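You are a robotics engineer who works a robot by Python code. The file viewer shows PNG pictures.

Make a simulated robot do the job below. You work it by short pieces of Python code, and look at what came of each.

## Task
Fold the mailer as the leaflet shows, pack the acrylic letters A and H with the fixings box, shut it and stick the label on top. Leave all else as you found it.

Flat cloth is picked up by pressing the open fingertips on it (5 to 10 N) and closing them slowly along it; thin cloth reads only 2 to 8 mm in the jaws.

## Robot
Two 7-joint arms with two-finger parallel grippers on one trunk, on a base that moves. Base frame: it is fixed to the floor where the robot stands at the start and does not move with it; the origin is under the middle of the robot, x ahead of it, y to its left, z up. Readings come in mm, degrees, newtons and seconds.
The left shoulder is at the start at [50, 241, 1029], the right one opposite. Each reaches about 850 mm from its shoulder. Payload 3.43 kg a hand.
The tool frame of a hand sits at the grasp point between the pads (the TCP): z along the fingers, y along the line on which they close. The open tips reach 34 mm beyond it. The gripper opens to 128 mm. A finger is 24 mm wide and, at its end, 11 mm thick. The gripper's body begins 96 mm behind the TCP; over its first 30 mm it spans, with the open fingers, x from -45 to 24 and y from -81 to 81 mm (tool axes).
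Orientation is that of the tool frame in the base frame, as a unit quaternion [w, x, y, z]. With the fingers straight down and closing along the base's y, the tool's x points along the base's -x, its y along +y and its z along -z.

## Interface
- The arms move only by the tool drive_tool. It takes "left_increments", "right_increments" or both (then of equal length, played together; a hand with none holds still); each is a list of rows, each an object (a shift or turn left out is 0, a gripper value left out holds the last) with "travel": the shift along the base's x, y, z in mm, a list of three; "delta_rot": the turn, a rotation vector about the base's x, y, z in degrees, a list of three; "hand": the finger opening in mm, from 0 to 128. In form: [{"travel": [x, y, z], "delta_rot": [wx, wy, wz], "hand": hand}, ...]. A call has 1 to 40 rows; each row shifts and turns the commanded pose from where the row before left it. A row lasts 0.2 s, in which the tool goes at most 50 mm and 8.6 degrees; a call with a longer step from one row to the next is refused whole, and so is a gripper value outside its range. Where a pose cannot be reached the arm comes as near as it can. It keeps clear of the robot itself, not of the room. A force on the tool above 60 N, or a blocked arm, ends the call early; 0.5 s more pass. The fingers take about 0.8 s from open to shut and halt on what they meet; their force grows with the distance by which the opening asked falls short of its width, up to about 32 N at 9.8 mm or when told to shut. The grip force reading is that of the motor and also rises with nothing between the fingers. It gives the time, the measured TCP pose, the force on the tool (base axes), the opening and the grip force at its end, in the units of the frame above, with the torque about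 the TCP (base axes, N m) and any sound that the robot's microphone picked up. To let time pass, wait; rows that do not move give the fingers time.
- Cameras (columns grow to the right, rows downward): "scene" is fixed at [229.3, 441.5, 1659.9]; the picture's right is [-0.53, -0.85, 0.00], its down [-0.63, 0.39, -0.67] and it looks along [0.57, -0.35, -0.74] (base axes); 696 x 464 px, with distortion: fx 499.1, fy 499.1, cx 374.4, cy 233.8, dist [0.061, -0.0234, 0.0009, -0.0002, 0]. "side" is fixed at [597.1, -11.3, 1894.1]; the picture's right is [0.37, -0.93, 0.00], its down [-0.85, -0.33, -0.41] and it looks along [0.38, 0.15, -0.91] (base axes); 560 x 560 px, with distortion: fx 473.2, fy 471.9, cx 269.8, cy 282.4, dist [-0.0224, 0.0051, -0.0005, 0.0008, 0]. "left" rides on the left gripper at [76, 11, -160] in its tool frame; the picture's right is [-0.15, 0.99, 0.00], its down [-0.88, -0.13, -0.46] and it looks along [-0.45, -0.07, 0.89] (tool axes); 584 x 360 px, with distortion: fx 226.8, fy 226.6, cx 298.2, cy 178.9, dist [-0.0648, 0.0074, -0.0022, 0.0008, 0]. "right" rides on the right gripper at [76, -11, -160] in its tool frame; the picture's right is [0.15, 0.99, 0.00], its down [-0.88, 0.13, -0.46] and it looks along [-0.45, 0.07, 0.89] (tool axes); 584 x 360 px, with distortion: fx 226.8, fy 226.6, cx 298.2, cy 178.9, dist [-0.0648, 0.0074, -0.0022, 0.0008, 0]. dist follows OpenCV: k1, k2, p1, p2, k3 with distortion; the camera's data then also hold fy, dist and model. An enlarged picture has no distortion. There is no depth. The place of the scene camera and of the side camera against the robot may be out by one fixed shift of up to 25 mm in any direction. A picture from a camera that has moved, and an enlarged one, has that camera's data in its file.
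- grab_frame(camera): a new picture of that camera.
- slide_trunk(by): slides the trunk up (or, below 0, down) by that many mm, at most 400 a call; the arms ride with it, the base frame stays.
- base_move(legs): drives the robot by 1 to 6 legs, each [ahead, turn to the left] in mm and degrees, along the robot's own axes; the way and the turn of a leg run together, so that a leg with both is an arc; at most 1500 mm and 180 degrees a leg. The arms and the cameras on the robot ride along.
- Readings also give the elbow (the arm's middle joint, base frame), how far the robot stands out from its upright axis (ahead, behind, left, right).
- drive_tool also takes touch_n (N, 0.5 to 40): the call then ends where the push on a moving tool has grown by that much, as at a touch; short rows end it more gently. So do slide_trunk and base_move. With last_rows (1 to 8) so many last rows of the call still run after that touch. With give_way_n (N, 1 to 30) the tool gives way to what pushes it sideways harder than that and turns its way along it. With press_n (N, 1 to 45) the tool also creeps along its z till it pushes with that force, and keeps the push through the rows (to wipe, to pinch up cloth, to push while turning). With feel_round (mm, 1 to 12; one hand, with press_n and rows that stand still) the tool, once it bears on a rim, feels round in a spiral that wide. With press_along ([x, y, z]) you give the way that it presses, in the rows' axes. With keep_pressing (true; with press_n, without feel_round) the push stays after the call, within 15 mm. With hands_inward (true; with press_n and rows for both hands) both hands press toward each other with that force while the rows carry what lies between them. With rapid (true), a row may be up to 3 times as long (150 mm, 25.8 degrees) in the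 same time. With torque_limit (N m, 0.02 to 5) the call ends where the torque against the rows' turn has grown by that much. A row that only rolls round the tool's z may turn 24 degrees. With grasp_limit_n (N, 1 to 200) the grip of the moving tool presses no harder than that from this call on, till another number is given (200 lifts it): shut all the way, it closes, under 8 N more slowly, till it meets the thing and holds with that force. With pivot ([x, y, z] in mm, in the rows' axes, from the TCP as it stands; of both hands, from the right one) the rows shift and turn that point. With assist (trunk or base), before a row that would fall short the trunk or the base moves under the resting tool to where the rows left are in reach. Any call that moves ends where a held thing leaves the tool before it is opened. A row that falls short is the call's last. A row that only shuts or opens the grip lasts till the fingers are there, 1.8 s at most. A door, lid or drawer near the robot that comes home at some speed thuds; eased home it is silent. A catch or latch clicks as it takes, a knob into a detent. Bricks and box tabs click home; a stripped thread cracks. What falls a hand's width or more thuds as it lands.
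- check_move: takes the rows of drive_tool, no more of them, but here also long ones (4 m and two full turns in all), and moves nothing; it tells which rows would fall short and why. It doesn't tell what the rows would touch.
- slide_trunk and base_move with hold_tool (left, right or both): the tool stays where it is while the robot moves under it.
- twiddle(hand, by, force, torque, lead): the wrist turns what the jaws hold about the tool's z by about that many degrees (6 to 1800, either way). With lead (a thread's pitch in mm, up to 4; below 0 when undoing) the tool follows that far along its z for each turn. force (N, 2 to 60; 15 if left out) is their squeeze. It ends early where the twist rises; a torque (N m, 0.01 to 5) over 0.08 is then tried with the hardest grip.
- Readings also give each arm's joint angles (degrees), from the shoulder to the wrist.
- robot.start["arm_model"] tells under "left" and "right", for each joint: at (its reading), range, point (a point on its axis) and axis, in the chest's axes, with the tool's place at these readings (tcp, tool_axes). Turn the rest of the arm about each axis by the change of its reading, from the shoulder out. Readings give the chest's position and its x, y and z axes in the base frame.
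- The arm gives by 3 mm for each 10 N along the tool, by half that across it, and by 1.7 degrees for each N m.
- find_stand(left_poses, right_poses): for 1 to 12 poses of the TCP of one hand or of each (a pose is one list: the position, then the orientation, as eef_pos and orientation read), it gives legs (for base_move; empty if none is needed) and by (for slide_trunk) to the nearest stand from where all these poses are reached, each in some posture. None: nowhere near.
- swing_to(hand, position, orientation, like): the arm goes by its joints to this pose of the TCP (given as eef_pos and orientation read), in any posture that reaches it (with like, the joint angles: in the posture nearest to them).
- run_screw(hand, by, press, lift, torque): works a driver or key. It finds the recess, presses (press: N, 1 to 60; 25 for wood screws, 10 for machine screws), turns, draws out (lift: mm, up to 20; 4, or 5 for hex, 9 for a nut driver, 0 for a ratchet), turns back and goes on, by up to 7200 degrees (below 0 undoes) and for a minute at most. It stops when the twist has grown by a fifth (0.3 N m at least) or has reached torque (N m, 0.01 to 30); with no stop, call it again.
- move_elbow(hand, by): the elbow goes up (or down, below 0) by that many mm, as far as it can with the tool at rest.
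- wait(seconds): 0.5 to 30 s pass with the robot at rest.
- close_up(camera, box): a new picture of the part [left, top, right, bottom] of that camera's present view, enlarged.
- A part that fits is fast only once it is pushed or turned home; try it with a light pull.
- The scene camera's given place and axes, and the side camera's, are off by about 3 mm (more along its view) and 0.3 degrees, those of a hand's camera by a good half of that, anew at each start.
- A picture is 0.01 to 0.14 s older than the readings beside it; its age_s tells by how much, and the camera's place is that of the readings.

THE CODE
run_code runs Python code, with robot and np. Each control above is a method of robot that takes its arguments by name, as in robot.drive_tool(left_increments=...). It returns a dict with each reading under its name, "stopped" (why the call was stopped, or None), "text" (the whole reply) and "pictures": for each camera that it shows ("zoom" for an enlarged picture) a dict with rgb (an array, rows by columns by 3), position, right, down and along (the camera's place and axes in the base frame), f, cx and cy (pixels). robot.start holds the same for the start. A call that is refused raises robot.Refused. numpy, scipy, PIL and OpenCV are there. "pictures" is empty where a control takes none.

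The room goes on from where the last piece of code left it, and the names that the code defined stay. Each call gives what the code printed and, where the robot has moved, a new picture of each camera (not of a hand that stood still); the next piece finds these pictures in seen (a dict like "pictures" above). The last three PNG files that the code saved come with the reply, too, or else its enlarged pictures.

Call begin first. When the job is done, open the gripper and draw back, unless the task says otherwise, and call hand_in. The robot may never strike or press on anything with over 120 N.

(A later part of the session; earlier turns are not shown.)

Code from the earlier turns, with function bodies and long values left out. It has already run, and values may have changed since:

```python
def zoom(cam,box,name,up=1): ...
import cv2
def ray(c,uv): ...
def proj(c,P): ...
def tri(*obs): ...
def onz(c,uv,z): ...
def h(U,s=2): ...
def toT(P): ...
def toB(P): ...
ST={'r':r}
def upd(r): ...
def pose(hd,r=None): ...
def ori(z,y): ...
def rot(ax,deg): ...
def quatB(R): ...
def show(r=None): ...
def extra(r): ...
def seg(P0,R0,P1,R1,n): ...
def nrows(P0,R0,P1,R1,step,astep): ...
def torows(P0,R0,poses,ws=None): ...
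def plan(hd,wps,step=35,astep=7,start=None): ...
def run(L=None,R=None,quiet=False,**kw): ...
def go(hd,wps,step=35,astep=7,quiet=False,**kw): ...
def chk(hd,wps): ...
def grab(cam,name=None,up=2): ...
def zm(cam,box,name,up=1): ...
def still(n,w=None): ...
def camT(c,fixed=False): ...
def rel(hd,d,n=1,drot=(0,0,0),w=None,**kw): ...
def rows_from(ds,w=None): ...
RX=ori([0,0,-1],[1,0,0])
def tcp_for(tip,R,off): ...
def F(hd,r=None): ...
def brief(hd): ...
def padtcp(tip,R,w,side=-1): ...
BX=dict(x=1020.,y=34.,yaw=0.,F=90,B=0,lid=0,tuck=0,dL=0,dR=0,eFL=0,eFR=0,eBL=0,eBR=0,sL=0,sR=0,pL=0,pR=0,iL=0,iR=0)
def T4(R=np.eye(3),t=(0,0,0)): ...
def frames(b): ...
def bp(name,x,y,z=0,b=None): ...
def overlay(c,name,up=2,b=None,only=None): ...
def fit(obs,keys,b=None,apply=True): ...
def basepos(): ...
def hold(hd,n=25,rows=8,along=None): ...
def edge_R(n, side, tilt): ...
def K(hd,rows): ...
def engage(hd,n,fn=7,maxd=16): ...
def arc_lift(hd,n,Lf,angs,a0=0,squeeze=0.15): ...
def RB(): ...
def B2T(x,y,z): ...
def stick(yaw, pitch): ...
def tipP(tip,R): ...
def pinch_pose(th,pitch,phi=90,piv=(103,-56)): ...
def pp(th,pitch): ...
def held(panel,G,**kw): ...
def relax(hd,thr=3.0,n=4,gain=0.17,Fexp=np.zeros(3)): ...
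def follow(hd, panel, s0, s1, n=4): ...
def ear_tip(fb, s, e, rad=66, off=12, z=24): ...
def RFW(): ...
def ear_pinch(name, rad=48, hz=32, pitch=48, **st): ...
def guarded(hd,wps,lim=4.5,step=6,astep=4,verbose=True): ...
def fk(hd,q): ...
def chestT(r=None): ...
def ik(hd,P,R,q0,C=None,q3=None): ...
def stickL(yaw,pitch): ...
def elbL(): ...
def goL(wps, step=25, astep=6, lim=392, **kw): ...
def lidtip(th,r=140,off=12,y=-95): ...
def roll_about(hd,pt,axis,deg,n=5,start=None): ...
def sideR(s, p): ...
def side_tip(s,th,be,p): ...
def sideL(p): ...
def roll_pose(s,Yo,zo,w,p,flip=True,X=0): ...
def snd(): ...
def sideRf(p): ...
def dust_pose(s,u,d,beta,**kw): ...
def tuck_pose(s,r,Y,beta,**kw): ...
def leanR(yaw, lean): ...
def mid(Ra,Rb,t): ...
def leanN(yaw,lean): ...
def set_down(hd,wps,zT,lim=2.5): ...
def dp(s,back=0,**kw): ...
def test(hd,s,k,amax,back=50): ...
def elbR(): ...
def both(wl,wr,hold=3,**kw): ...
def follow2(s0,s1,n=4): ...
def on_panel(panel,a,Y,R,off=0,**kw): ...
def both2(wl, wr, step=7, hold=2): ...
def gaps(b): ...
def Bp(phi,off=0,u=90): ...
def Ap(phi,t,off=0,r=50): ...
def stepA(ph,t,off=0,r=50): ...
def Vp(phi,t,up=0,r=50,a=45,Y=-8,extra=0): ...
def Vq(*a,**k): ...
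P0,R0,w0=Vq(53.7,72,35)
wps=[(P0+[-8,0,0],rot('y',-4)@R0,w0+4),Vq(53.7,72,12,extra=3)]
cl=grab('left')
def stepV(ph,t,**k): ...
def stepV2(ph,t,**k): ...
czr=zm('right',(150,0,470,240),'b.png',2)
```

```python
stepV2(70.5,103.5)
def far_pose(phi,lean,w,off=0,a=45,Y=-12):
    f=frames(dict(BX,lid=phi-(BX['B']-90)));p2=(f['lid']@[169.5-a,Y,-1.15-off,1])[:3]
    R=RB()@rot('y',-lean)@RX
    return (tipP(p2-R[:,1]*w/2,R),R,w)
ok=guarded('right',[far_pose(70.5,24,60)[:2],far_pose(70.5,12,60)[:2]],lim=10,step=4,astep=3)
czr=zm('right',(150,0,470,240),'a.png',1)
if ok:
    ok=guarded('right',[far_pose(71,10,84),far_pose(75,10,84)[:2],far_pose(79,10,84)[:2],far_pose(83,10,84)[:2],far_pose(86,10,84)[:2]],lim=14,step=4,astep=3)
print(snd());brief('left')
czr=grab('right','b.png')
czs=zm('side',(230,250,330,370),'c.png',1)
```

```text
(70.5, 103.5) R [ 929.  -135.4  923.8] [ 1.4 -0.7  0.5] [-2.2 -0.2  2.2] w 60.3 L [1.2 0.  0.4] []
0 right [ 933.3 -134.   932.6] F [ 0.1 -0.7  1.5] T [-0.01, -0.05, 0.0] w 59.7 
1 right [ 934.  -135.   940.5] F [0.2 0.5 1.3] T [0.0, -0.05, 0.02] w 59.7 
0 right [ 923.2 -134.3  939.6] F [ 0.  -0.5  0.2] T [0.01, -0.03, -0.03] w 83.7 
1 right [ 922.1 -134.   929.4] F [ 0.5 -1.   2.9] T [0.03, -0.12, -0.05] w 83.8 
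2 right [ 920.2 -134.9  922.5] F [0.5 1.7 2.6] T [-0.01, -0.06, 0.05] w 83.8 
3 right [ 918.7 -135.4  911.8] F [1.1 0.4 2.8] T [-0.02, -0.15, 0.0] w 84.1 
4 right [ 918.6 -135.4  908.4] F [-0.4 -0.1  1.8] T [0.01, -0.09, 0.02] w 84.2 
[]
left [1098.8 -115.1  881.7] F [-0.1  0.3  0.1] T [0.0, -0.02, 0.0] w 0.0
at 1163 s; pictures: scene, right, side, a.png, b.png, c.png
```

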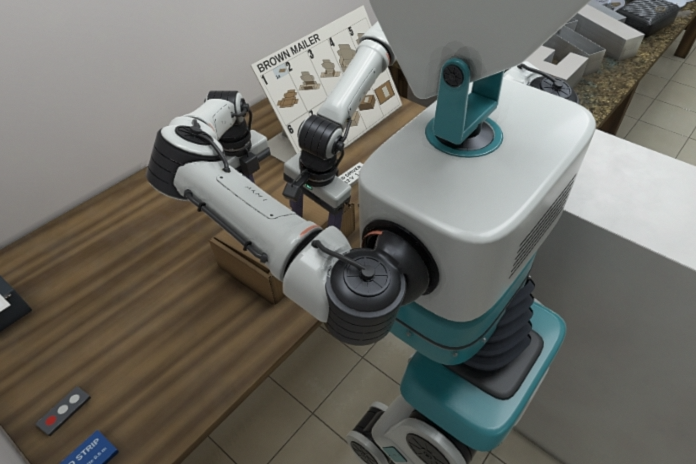

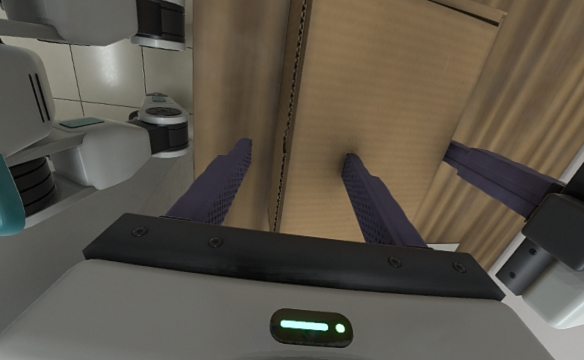

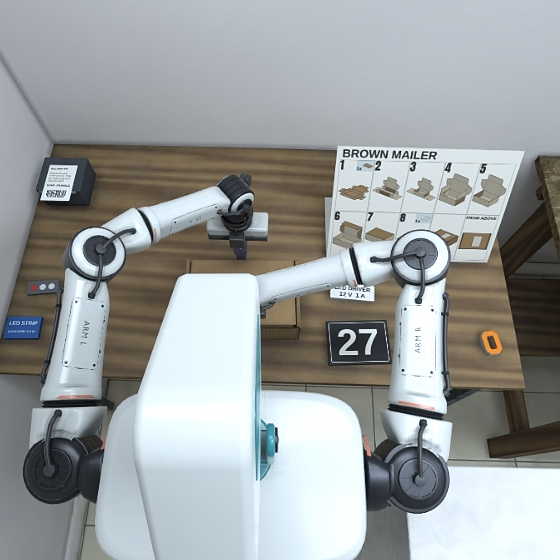

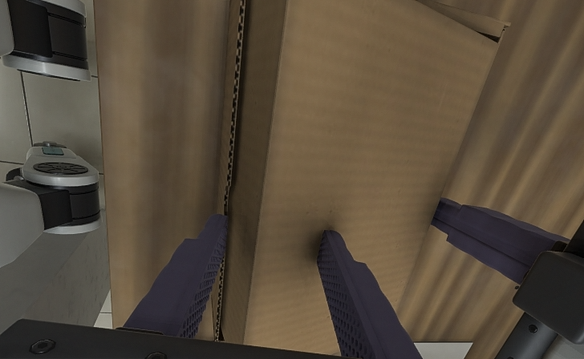

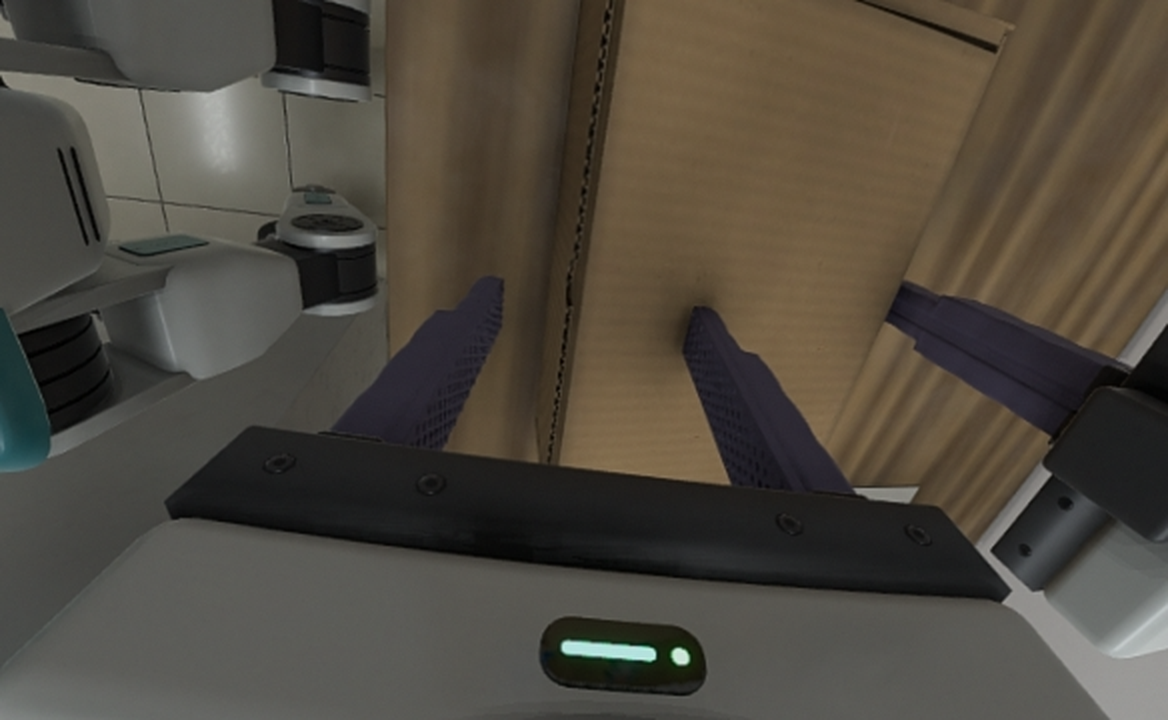

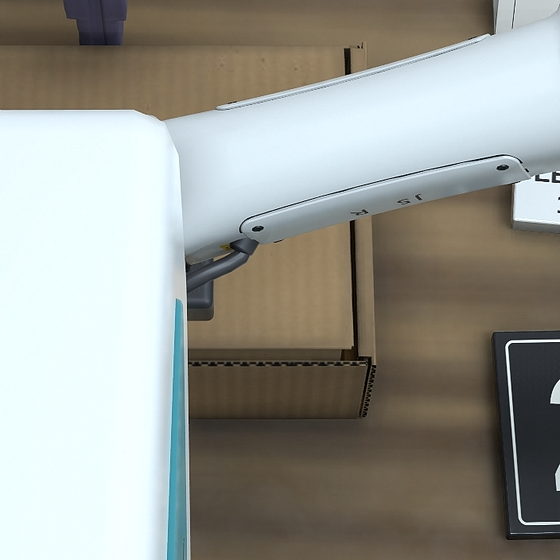

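```python
rel('left',[14,0,8],2,quiet=True);brief('left')
for i in range(14):
    run(R=rows_from([np.array([0,0,-1.0])]*2)+still(2),quiet=True)
    P,R=pose('right');tipf=P+R[:,2]*34+R[:,1]*42
    print(i,(tipf-B2T(0,0,0)).round(1),F('right').round(1),snd())
    if F('right')[2]>12: break
cza=zm('side',(250,300,320,370),'a.png',1)
upd(robot.wait(seconds=3));brief('right')
rel('right',[0,0,8],4,quiet=True);rel('right',[0,0,25],2,quiet=True)
upd(robot.wait(seconds=2))
czb=zm('side',(250,300,320,370),'b.png',1)
czr=grab('right','c.png')
```

```text
left [1114.3 -113.3  887.3] F [ 0.5 -1.3 -0.2] T [0.02, -0.02, -0.02] w 0.0 
0 [-35.  -13.7  99.7] [ 0.6 -0.   2.1] []
1 [-36.  -14.3  97.9] [1.3 1.5 2. ] []
2 [-35.  -14.8  95.3] [ 0.2 -0.8  2. ] []
3 [-35.6 -12.1  91.9] [0.  0.3 1.8] []
4 [-35.5 -14.6  89.7] [-0.2 -0.8  2.6] []
5 [-36.4 -14.   88. ] [-0.7  1.2  2.2] []
6 [-35.7 -14.1  86.7] [-0.   0.8  2.1] []
7 [-34.9 -13.3  83.7] [ 1.2 -0.1  2.5] []
8 [-35.3 -14.4  84.3] [-3.8 -1.6  6.7] []
9 [-35.5 -14.2  84.3] [-2.5 -2.1  8.5] []
10 [-35.5 -14.9  83.6] [-3.6 -2.3 13.2] []
right [ 917.8 -136.3  890.9] F [-2.9 -1.9 13. ] T [-0.04, -0.54, -0.09] w 84.2
at 1181 s; pictures: scene, right, left, side, a.png, b.png, c.png
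```

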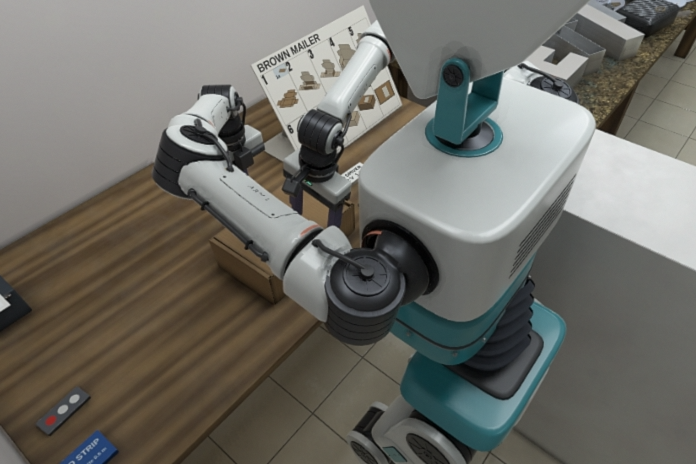

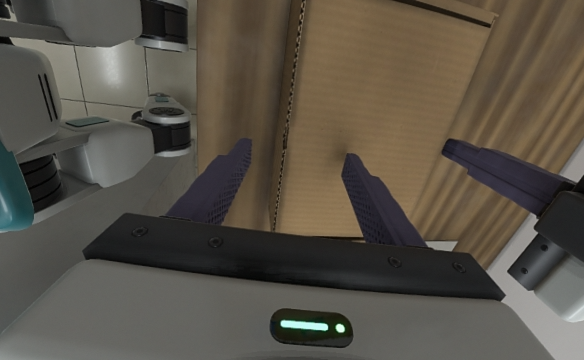

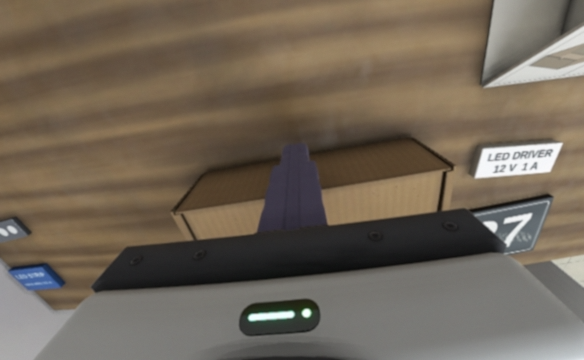

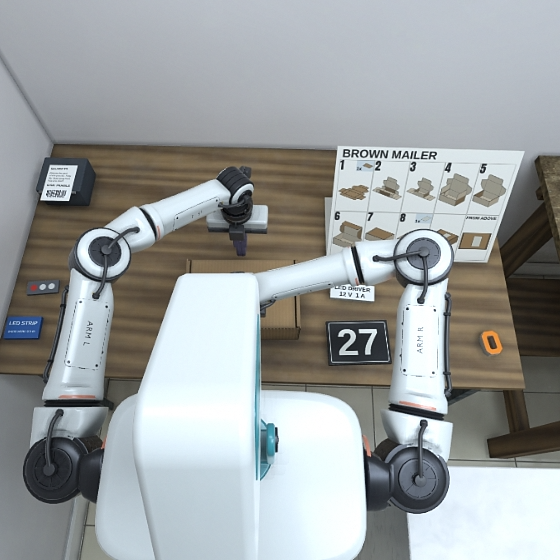

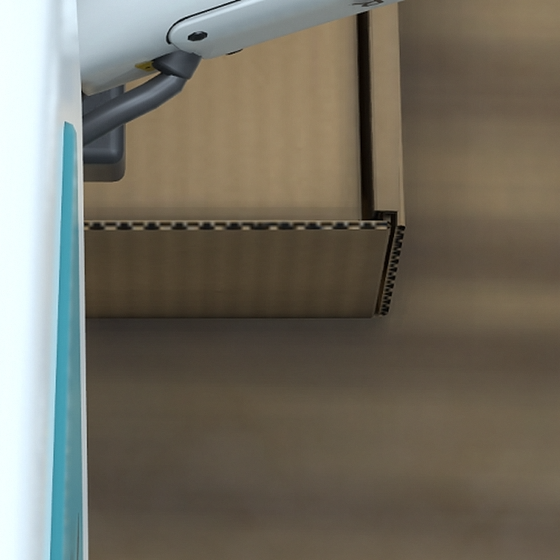

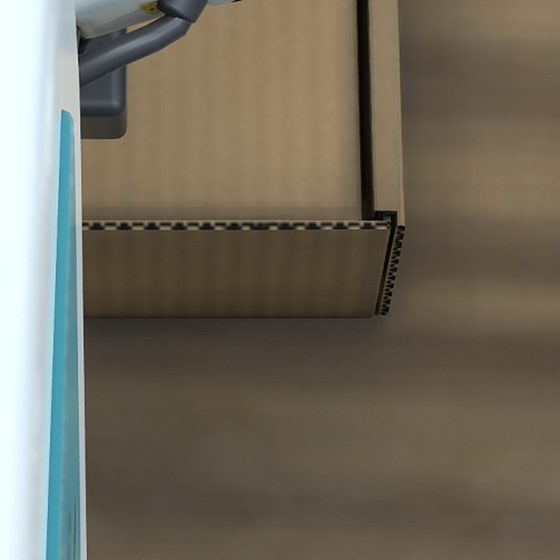

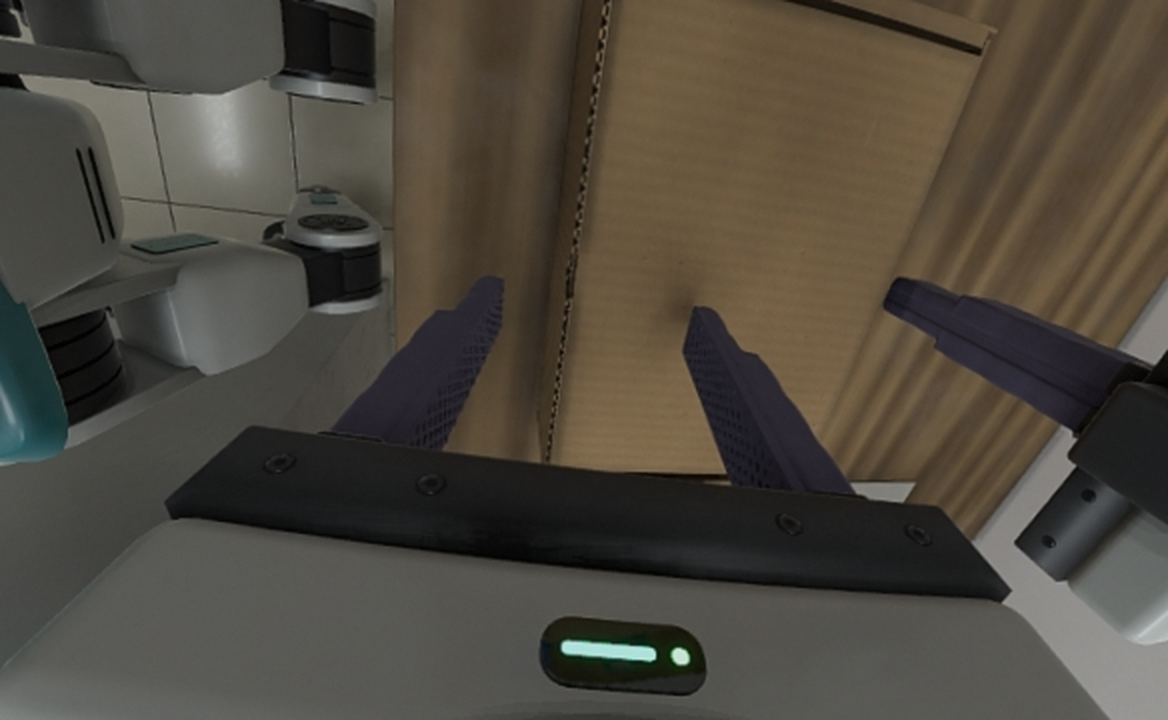

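```python
show()
print(BX)
```

```text
t 1181.5 stopped: None
  left P [1114.3 -113.3  887. ] z [-0. -0. -1.] y [-0.01 -1.    0.  ] F [ 0.2 -1.2  0.1] w 0.0 gf 24.6 elb [ 909.   85. 1212.] q [  99    2 -120   56  -64   71   46]
  right P [ 916.7 -135.4  918.6] z [ 0.17  0.   -0.99] y [0.99 0.02 0.17] F [ 0.1  1.2 -0.1] w 84.2 gf 0.1 elb [ 906. -425. 1233.] q [ 102   10 -105  112  -93   75   11]
{'x': 1001, 'y': np.float64(-120.53870437699395), 'yaw': np.float64(1.6943290274386356), 'F': 92, 'B': 90.5, 'lid': 70.0, 'tuck': 103.5, 'dL': 88, 'dR': 88, 'eFL': 90, 'eFR': 90, 'eBL': 90, 'eBR': 90, 'sL': 90, 'sR': 90, 'pL': 90, 'pR': 90, 'iL': 90, 'iR': 90}
at 1181 s; pictures: none, as the robot has not moved
```

```python
BX['lid']=91.5;BX['tuck']=87
wl=plan('left',[(pose('left')[0]+[0,0,70],None)],20)
wr=plan('right',[(pose('right')[0]+[0,0,70],None)],20)
run(L=wl,R=wr)
basepos()
sc=grab('scene','a.png'); sd=grab('side','b.png')
zm('side',(430,200,520,290),'c.png')
```

```text
t 1182.7 stopped: None
  left P [1113.7 -115.2  958.4] z [-0. -0. -1.] y [-0.01 -1.    0.  ] F [ 0.1  0.1 -0.2] w 0.0 gf 24.7 elb [ 900.   88. 1247.] q [ 106    3 -117   57  -62   78   46]
  right P [ 918.4 -135.1  987.9] z [ 0.17  0.   -0.99] y [0.99 0.02 0.17] F [ 0.6 -0.4  0.9] w 84.2 gf 0.0 elb [ 893. -431. 1267.] q [110  12 -98 111 -83  80   7]
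  >> left joints allow a turn about the tool's z of: [220.0, -130.0]
  >> right joints allow a turn about the tool's z of: [210.0, -180.0]
robot [ 545.7 -150.2] 0.6 chest z 1169.1
at 1183 s; pictures: scene, right, left, side, a.png, b.png, c.png
```

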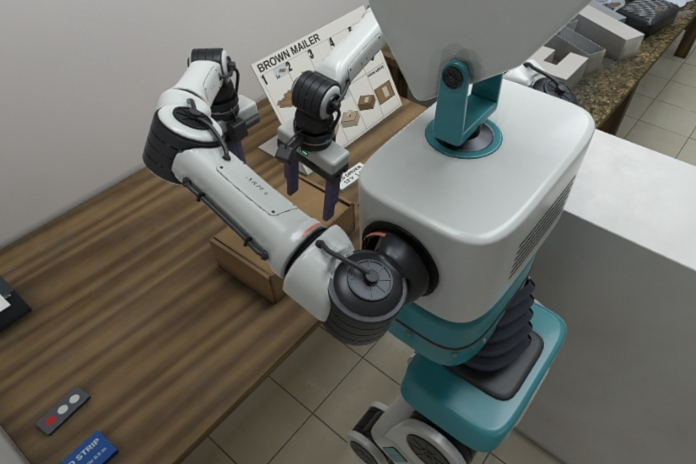

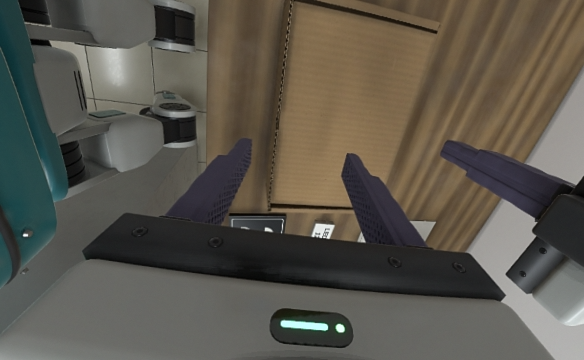

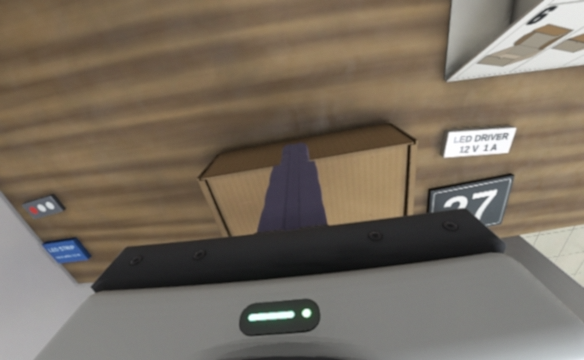

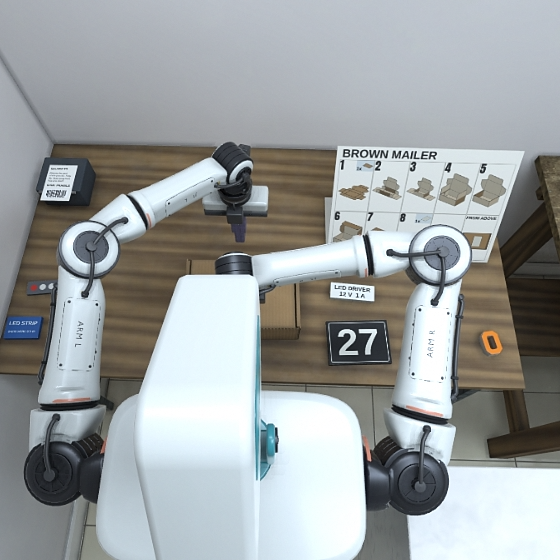

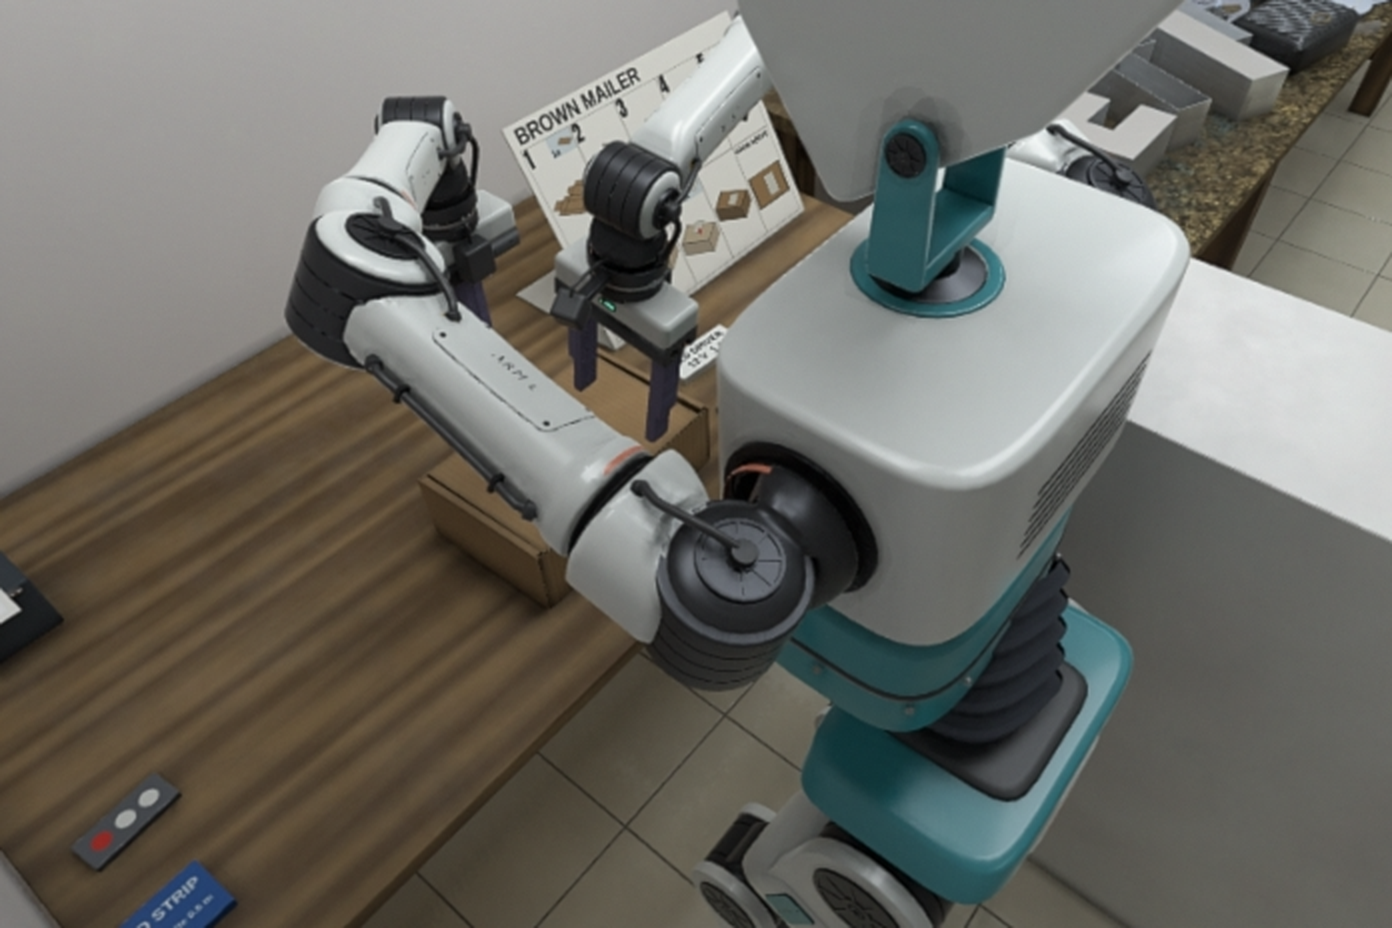

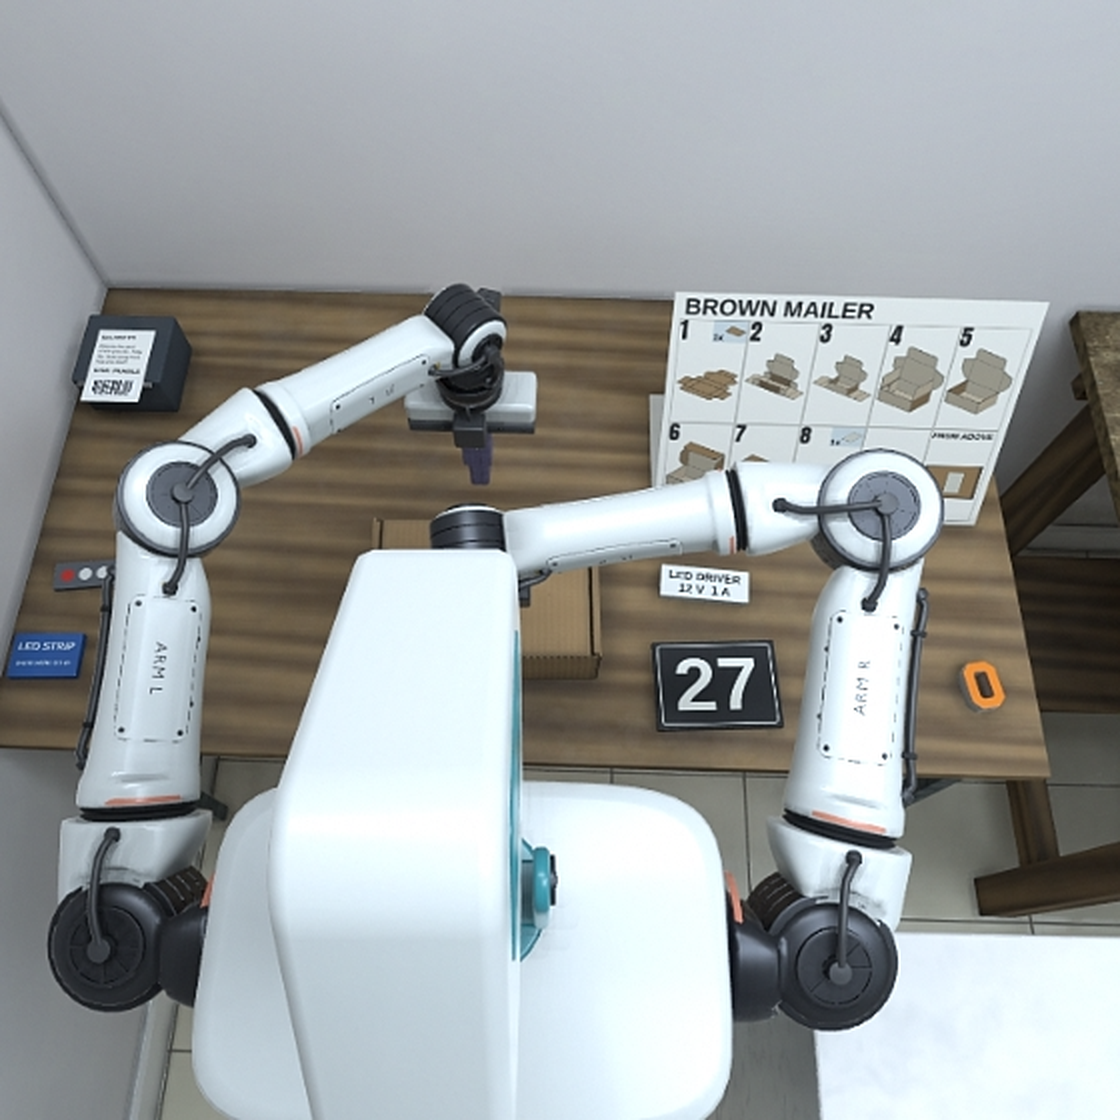

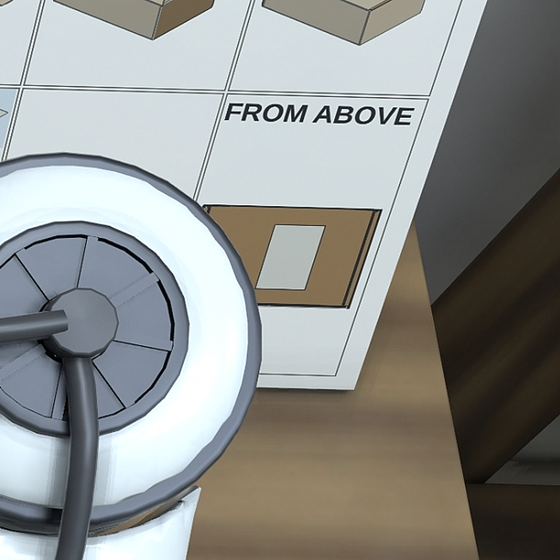

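```python
z1=zm('scene',(335,60,415,130),'a.png')
z2=zm('side',(20,140,113,233),'b.png')
print(z2['position'],z2['f'],z2['cx'],z2['cy'])
```

```text
[ 561.5 -200.4 1897.1] 2798.0 1490.3 852.1
at 1183 s; pictures: a.png, b.png
```

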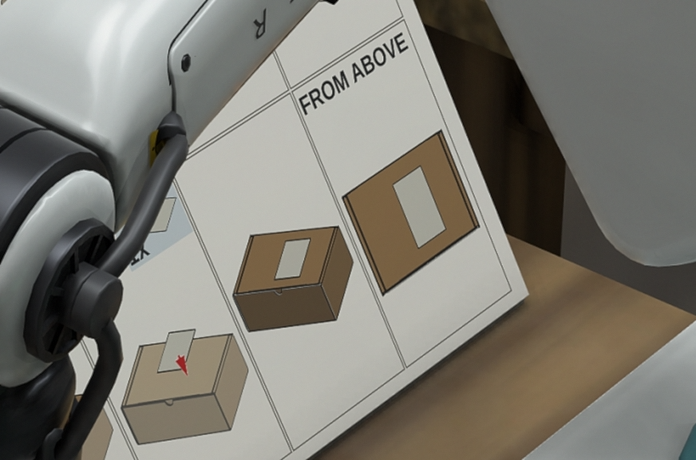

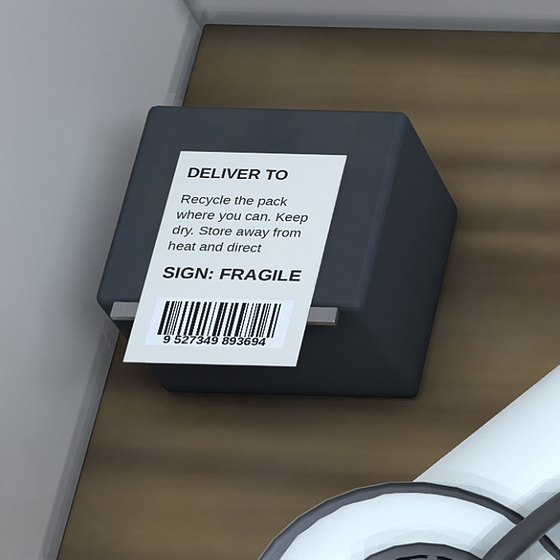

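```python
src=np.float32([(342,197),(441,130),(479,227),(384,295)])
dst=np.float32([(88,135),(88,-135),(-88,-135),(-88,135)])
Hm=cv2.getPerspectiveTransform(src,dst)
L=cv2.perspectiveTransform(np.float32([[(392,185),(419,166),(446,229),(419,248)]]),Hm)[0];print(L,L.mean(0))
for z in (871,881,891):
    print(z,[onz(z2,uv,z)[:2].round() for uv in [(179,151),(347,155),(296,366),(124,362)]])
def RL(p,yaw=0): return rot('z',yaw)@ori([np.cos(np.radians(p)),0,-np.sin(np.radians(p))],[-np.sin(np.radians(p)),0,-np.cos(np.radians(p))])
print(RL(20))
chk('left',[((1120,100,1000),RL(80)),((1130,300,980),RL(45)),((1180,370,915),RL(20)),((1250,385,881),RL(15))])
```

```text
[[ 57.9  19.9]
 [ 58.7 -55.1]
 [-56.9 -58.8]
 [-56.7  17.7]] [  0.8 -19.1]
871 [array([1359.,  418.]), array([1359.,  342.]), array([1245.,  341.]), array([1245.,  417.])]
881 [array([1351.,  412.]), array([1351.,  336.]), array([1238.,  336.]), array([1238.,  411.])]
891 [array([1343.,  406.]), array([1343.,  331.]), array([1231.,  331.]), array([1231.,  405.])]
[[ 0.  -0.3  0.9]
 [-1.   0.   0. ]
 [ 0.  -0.9 -0.3]]
every row is in reach
at 1183 s; pictures: scene, side
```

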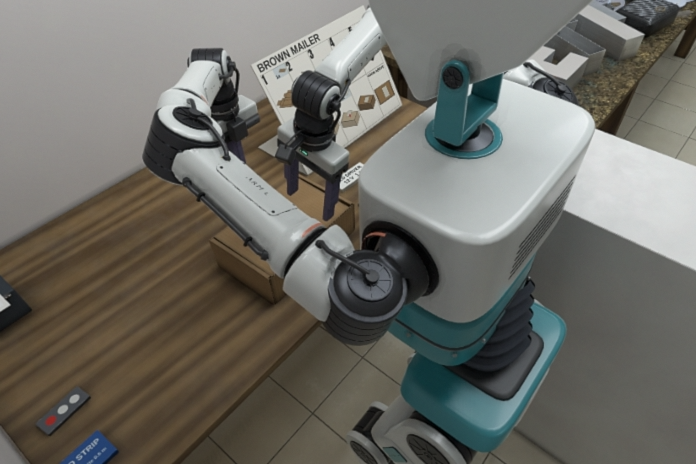

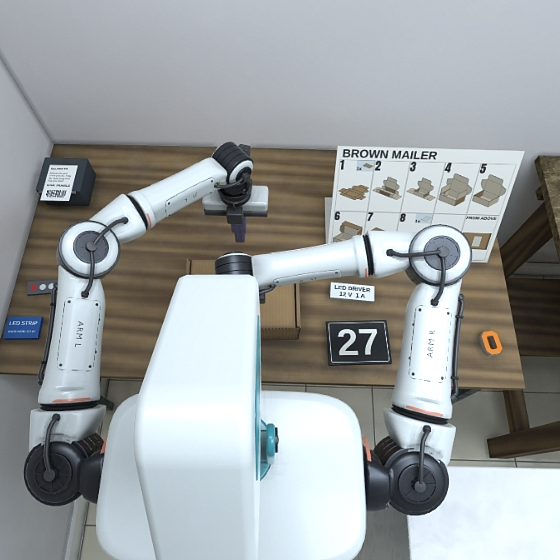

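```python
go('right',[((960,-300,1000),RB()@RX,0)],quiet=True)
ok=goL([((1120,100,1000),RL(80),40),((1130,290,990),RL(50),40)])
show()
c1=grab('left','a.png')
```

```text
ok elbow [ 697.  386. 1204.] [ 115   74 -120   98 -104   47  -59]
t 1191.7 stopped: None
  left P [1131.   292.1  991. ] z [ 0.64  0.01 -0.76] y [-0.76 -0.   -0.64] F [0.1 0.4 0.5] w 40.2 gf 0.0 elb [ 697.  386. 1204.] q [ 115   74 -120   98 -104   47  -59]
  right P [ 962.4 -300.7  998. ] z [ 0. -0. -1.] y [1.   0.03 0.  ] F [0.4 0.2 0. ] w 0.3 gf 24.1 elb [ 838. -577. 1245.] q [ 108   40 -100  112  -76   87  -22]
  >> left joints allow a turn about the tool's z of: [110.0, -230.0]
at 1192 s; pictures: scene, right, left, side, a.png
```

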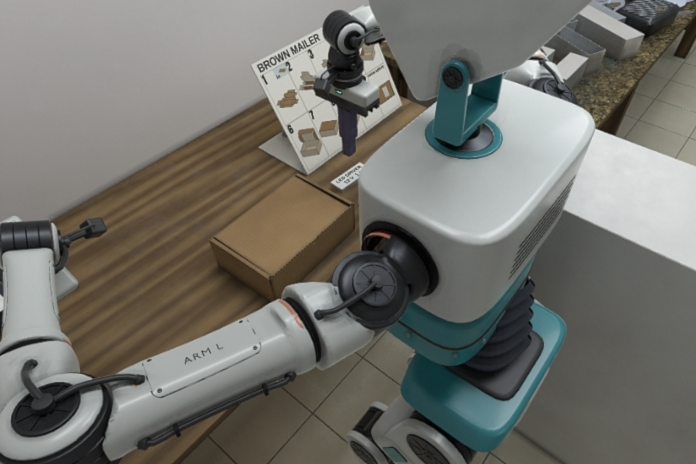

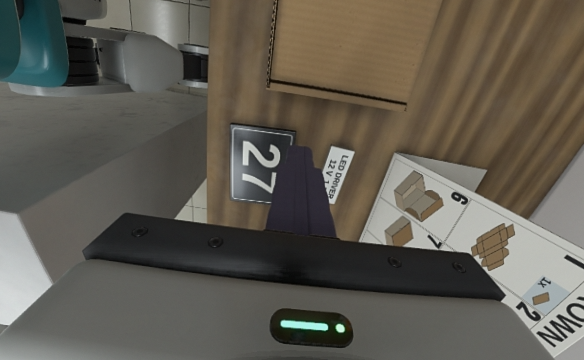

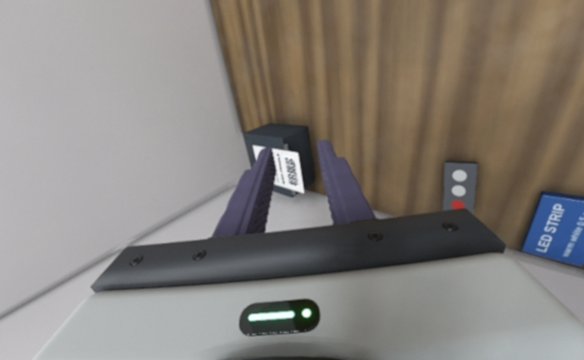

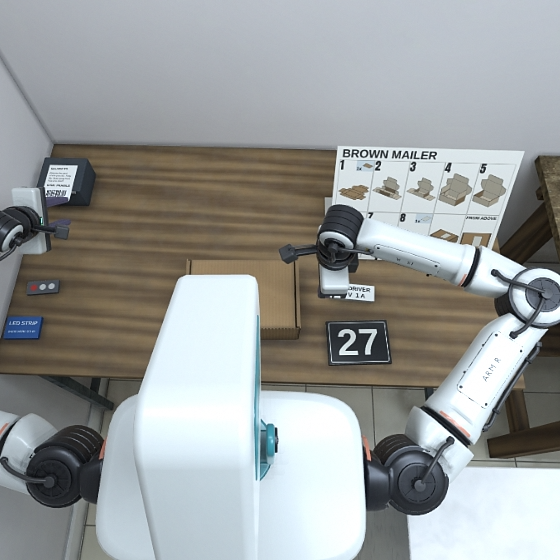

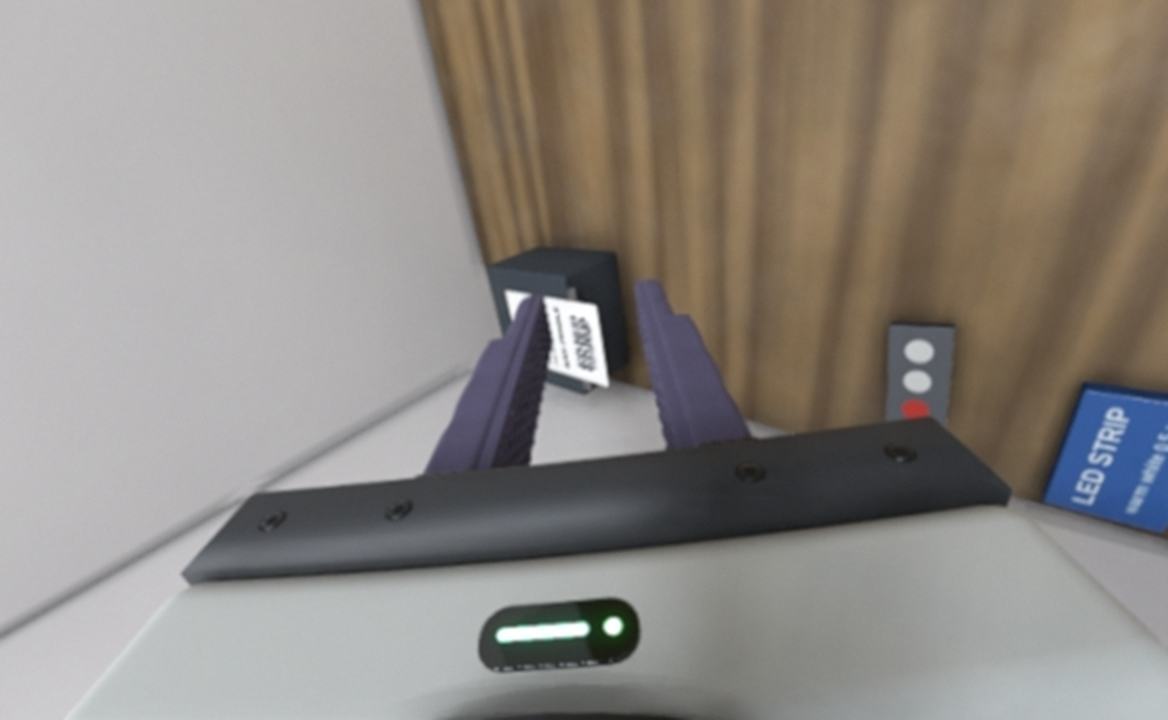

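```python
l1=zm('left',(230,110,360,210),'a.png')
q0=np.array(ST['r']['left_joint angles'],float)
for P,R in [((1250,375,881),RL(15)),((1250,375,881),RL(25)),((1250,375,881),RL(15,15))]:
    print(P)
    for q3 in (-165,-150,-135,-120,-100,-80,-60,-40):
        q,e,pts=ik('left',np.array(P,float),R,q0,q3=q3)
        print(q3,q.round(),round(e,1),'elb',pts[3].round(),'wr',pts[5].round())
```

```text
(1250, 375, 881)
-165 [  88.   49. -147.   55.  -69.  -32.  -75.] 0.0 elb [ 809.  318. 1146.] wr [1022.  375.  942.]
-150 [  88.   49. -147.   55.  -69.  -32.  -75.] 0.0 elb [ 809.  318. 1146.] wr [1022.  375.  942.]
-135 [  84.   52. -135.   55.  -75.  -27.  -78.] 0.0 elb [ 795.  328. 1134.] wr [1022.  375.  942.]
-120 [  77.   55. -120.   55.  -83.  -22.  -80.] 0.0 elb [ 781.  336. 1117.] wr [1022.  375.  942.]
-100 [  67.   57. -100.   55.  -94.  -16.  -81.] 0.0 elb [ 765.  341. 1095.] wr [1022.  375.  942.]
-80 [  57.   57.  -80.   55. -110.  -11.  -76.] 0.0 elb [ 752.  341. 1071.] wr [1022.  375.  942.]
-60 [  47.   55.  -60.   55. -149.   -6.  -47.] 0.0 elb [ 742.  336. 1045.] wr [1022.  375.  942.]
-40 [  44.   54.  -55.   56. -164.   -5.  -36.] 1.2 elb [ 740.  334. 1038.] wr [1021.  374.  941.]
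(1250, 375, 881)
-165 [  94.   50. -147.   57.  -80.  -18.  -66.] 0.0 elb [ 806.  321. 1167.] wr [1036.  375.  981.]
-150 [  94.   50. -147.   57.  -80.  -18.  -66.] 0.0 elb [ 806.  321. 1167.] wr [1036.  375.  981.]
-135 [  89.   53. -135.   57.  -87.  -13.  -68.] 0.0 elb [ 794.  331. 1153.] wr [1036.  375.  981.]
-120 [  83.   56. -120.   57.  -97.   -8.  -67.] 0.0 elb [ 781.  339. 1135.] wr [1036.  375.  981.]
-100 [  72.   58. -100.   57. -143.   -2.  -32.] 0.0 elb [ 767.  345. 1111.] wr [1036.  375.  981.]
-80 [  70.   58.  -96.   57. -164.   -2.  -13.] 1.5 elb [ 764.  345. 1105.] wr [1035.  374.  979.]
-60 [  51.   56.  -60.   57.  -90.   11. -106.] 0.0 elb [ 748.  339. 1060.] wr [1036.  375.  981.]
-40 [  42.   52.  -40.   57. -100.   18. -109.] 0.0 elb [ 743.  327. 1030.] wr [1036.  375.  981.]
(1250, 375, 881)
-165 [  32.   42.  -22.   62. -164.   15.  -57.] 15.8 elb [736. 293. 979.] wr [1033.  331.  949.]
-150 [  31.   41.  -20.   62. -164.   16.  -59.] 14.1 elb [735. 290. 975.] wr [1032.  330.  948.]
-135 [  30.   40.  -18.   62. -164.   16.  -61.] 12.5 elb [735. 286. 971.] wr [1032.  328.  947.]
-120 [  30.   39.  -16.   63. -164.   16.  -63.] 11.0 elb [735. 282. 967.] wr [1031.  327.  946.]
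-100 [  29.   38.  -14.   63. -164.   17.  -65.] 9.0 elb [734. 277. 962.] wr [1031.  325.  945.]
-80 [  29.   36.  -12.   63. -164.   17.  -67.] 7.1 elb [734. 272. 958.] wr [1030.  323.  944.]
-60 [  28.   35.   -9.   64. -164.   17.  -70.] 5.2 elb [735. 267. 954.] wr [1030.  321.  943.]
-40 [  28.   34.   -7.   64. -164.   18.  -72.] 3.4 elb [735. 262. 949.] wr [1030.  320.  943.]
at 1192 s; pictures: a.png
```

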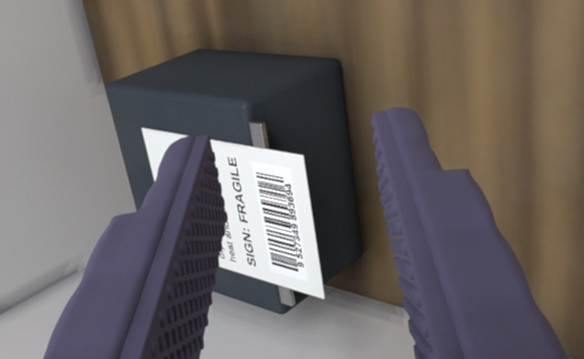

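```python
for a,b in [((296,366),(304,155)),((124,362),(325,298)),((347,155),(141,127))]:
    print(tri((z2,a),(l1,b)))
ok=goL([((1185,290,960),RL(35),40),((1185,330,935),RL(22),40)],step=15,astep=4)
show()
l2=zm('left',(200,90,400,240),'a.png')
```

```text
(array([1247.3,  340.9,  865.1]), [3.2, 3.2])
(array([1264.6,  430.7,  843.8]), [3.4, 3.4])
(array([1364.4,  342.5,  862. ]), [3.6, 3.6])
ok elbow [ 666.  346. 1010.] [  16   57  -14   90 -134   28  -76]
t 1196.9 stopped: None
  left P [1182.6  328.   934.8] z [ 0.93 -0.01 -0.38] y [-0.38  0.   -0.93] F [-0.3 -0.4 -0.7] w 40.2 gf 0.1 elb [ 666.  346. 1010.] q [  16   57  -14   90 -134   28  -76]
  right P [ 961.5 -301.1 1000.1] z [ 0. -0. -1.] y [1.   0.03 0.  ] F [-0.7 -0.3  0.5] w 0.3 gf 24.2 elb [ 839. -577. 1245.] q [ 109   40 -100  112  -76   87  -22]
  >> left joints allow a turn about the tool's z of: [150.0, -330.0]
at 1197 s; pictures: scene, left, side, a.png
```

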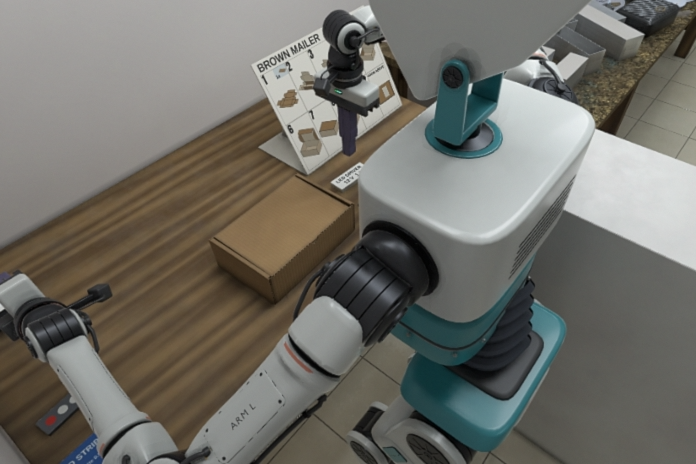

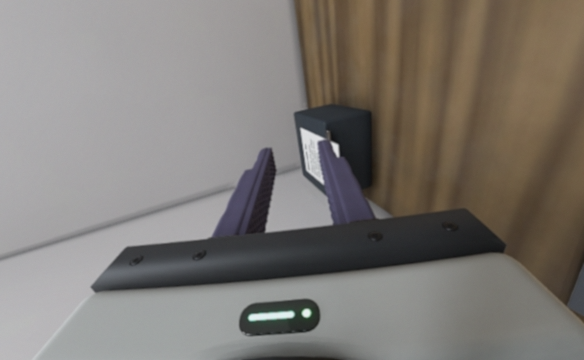

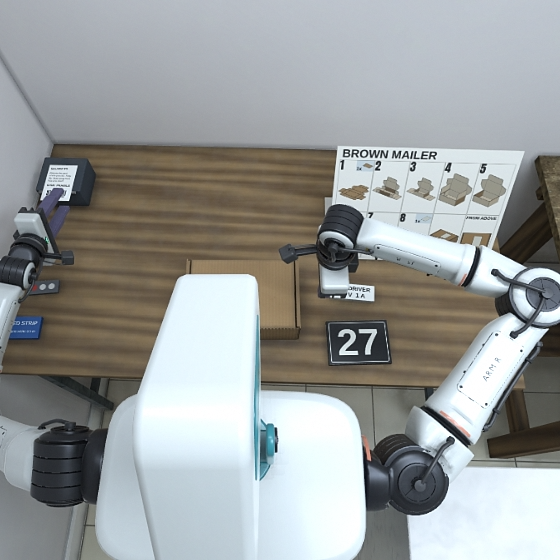

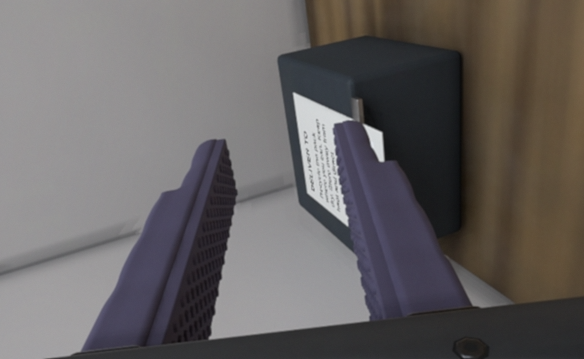

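```python
print(tri((l2,(383,132)),(l1,(304,155))),tri((l2,(293,92)),(l1,(141,127))))
ok=goL([((1185,345,880),RL(12),40)],step=15,astep=4)
show()
l3=zm('left',(200,90,400,240),'a.png')
```

```text
(array([1257.9,  344.2,  852.2]), [0.2, 0.2]) (array([1374. ,  343.3,  853.5]), [0.4, 0.4])
ok elbow [661. 327. 979.] [  13   51  -16   78 -137    4  -81]
t 1198.1 stopped: None
  left P [1187.5  343.4  880.4] z [ 0.98  0.   -0.2 ] y [-0.2   0.01 -0.98] F [-0.6  0.1  0.1] w 40.2 gf 0.0 elb [661. 327. 979.] q [  13   51  -16   78 -137    4  -81]
  right P [ 961.5 -301.3 1000. ] z [ 0. -0. -1.] y [1.   0.03 0.  ] F [ 0.1 -0.  -0.6] w 0.3 gf 24.3 elb [ 839. -577. 1245.] q [ 109   40 -100  112  -76   87  -22]
  >> left joints allow a turn about the tool's z of: [120.0, -360.0]
at 1198 s; pictures: scene, left, side, a.png
```

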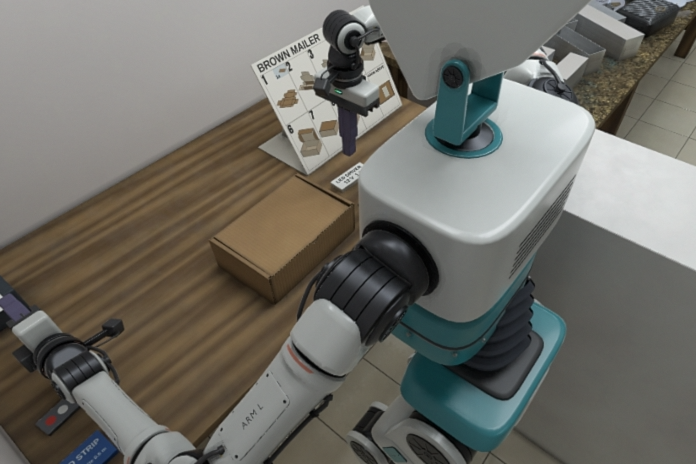

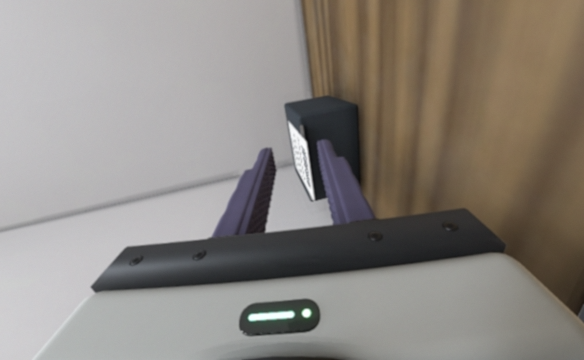

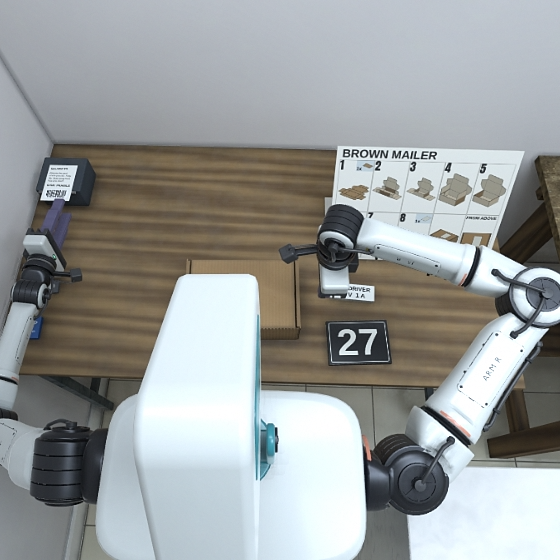

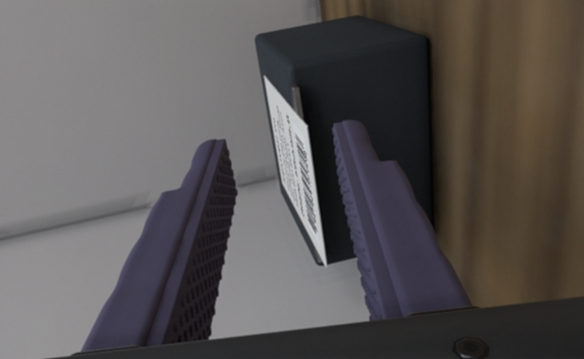

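```python
print('FR',tri((l2,(383,132)),(l1,(304,155)),(l3,(307,125))))
print('BR',tri((l2,(293,92)),(l1,(141,127)),(l3,(263,74))))
print('FL',tri((l1,(325,298)),(l3,(327,265))))
print('bar R front top',tri((l1,(262,123)),(l2,(358,98)),(l3,(296,87))))
print('disp FR bottom',tri((l1,(341,60)),(l2,(462,53)),(l3,(429,38))))
print('disp FR top',tri((l1,(247,102)),(l2,(353,82)),(l3,(292,69))))
for z in (853,): print(z,[onz(z2,uv,z)[:2].round() for uv in [(179,151),(347,155),(296,366),(124,362),(335,320),(110,315)]])
chk('left',[((1200,383,862),RL(14)),((1250,383,855),RL(14)),((1250,383,900),RL(14))])
```

```text
FR (array([1254.1,  342.2,  855.5]), [1.0, 0.5, 0.5])
BR (array([1369. ,  341.6,  856.4]), [1.1, 0.6, 0.6])
FL (array([1255.5,  418.1,  855.6]), [0.2, 0.2])
bar R front top (array([1280. ,  330.6,  853.4]), [0.2, 0.3, 0.3])
disp FR bottom (array([1287. ,  322.2,  781.5]), [0.6, 1.0, 0.5])
disp FR top (array([1288.5,  323.1,  851.9]), [1.6, 1.2, 1.2])
853 [array([1373.,  429.]), array([1373.,  351.]), array([1257.,  351.]), array([1257.,  428.]), array([1282.,  339.]), array([1281.,  440.])]
every row is in reach
at 1198 s; pictures: scene, side
```

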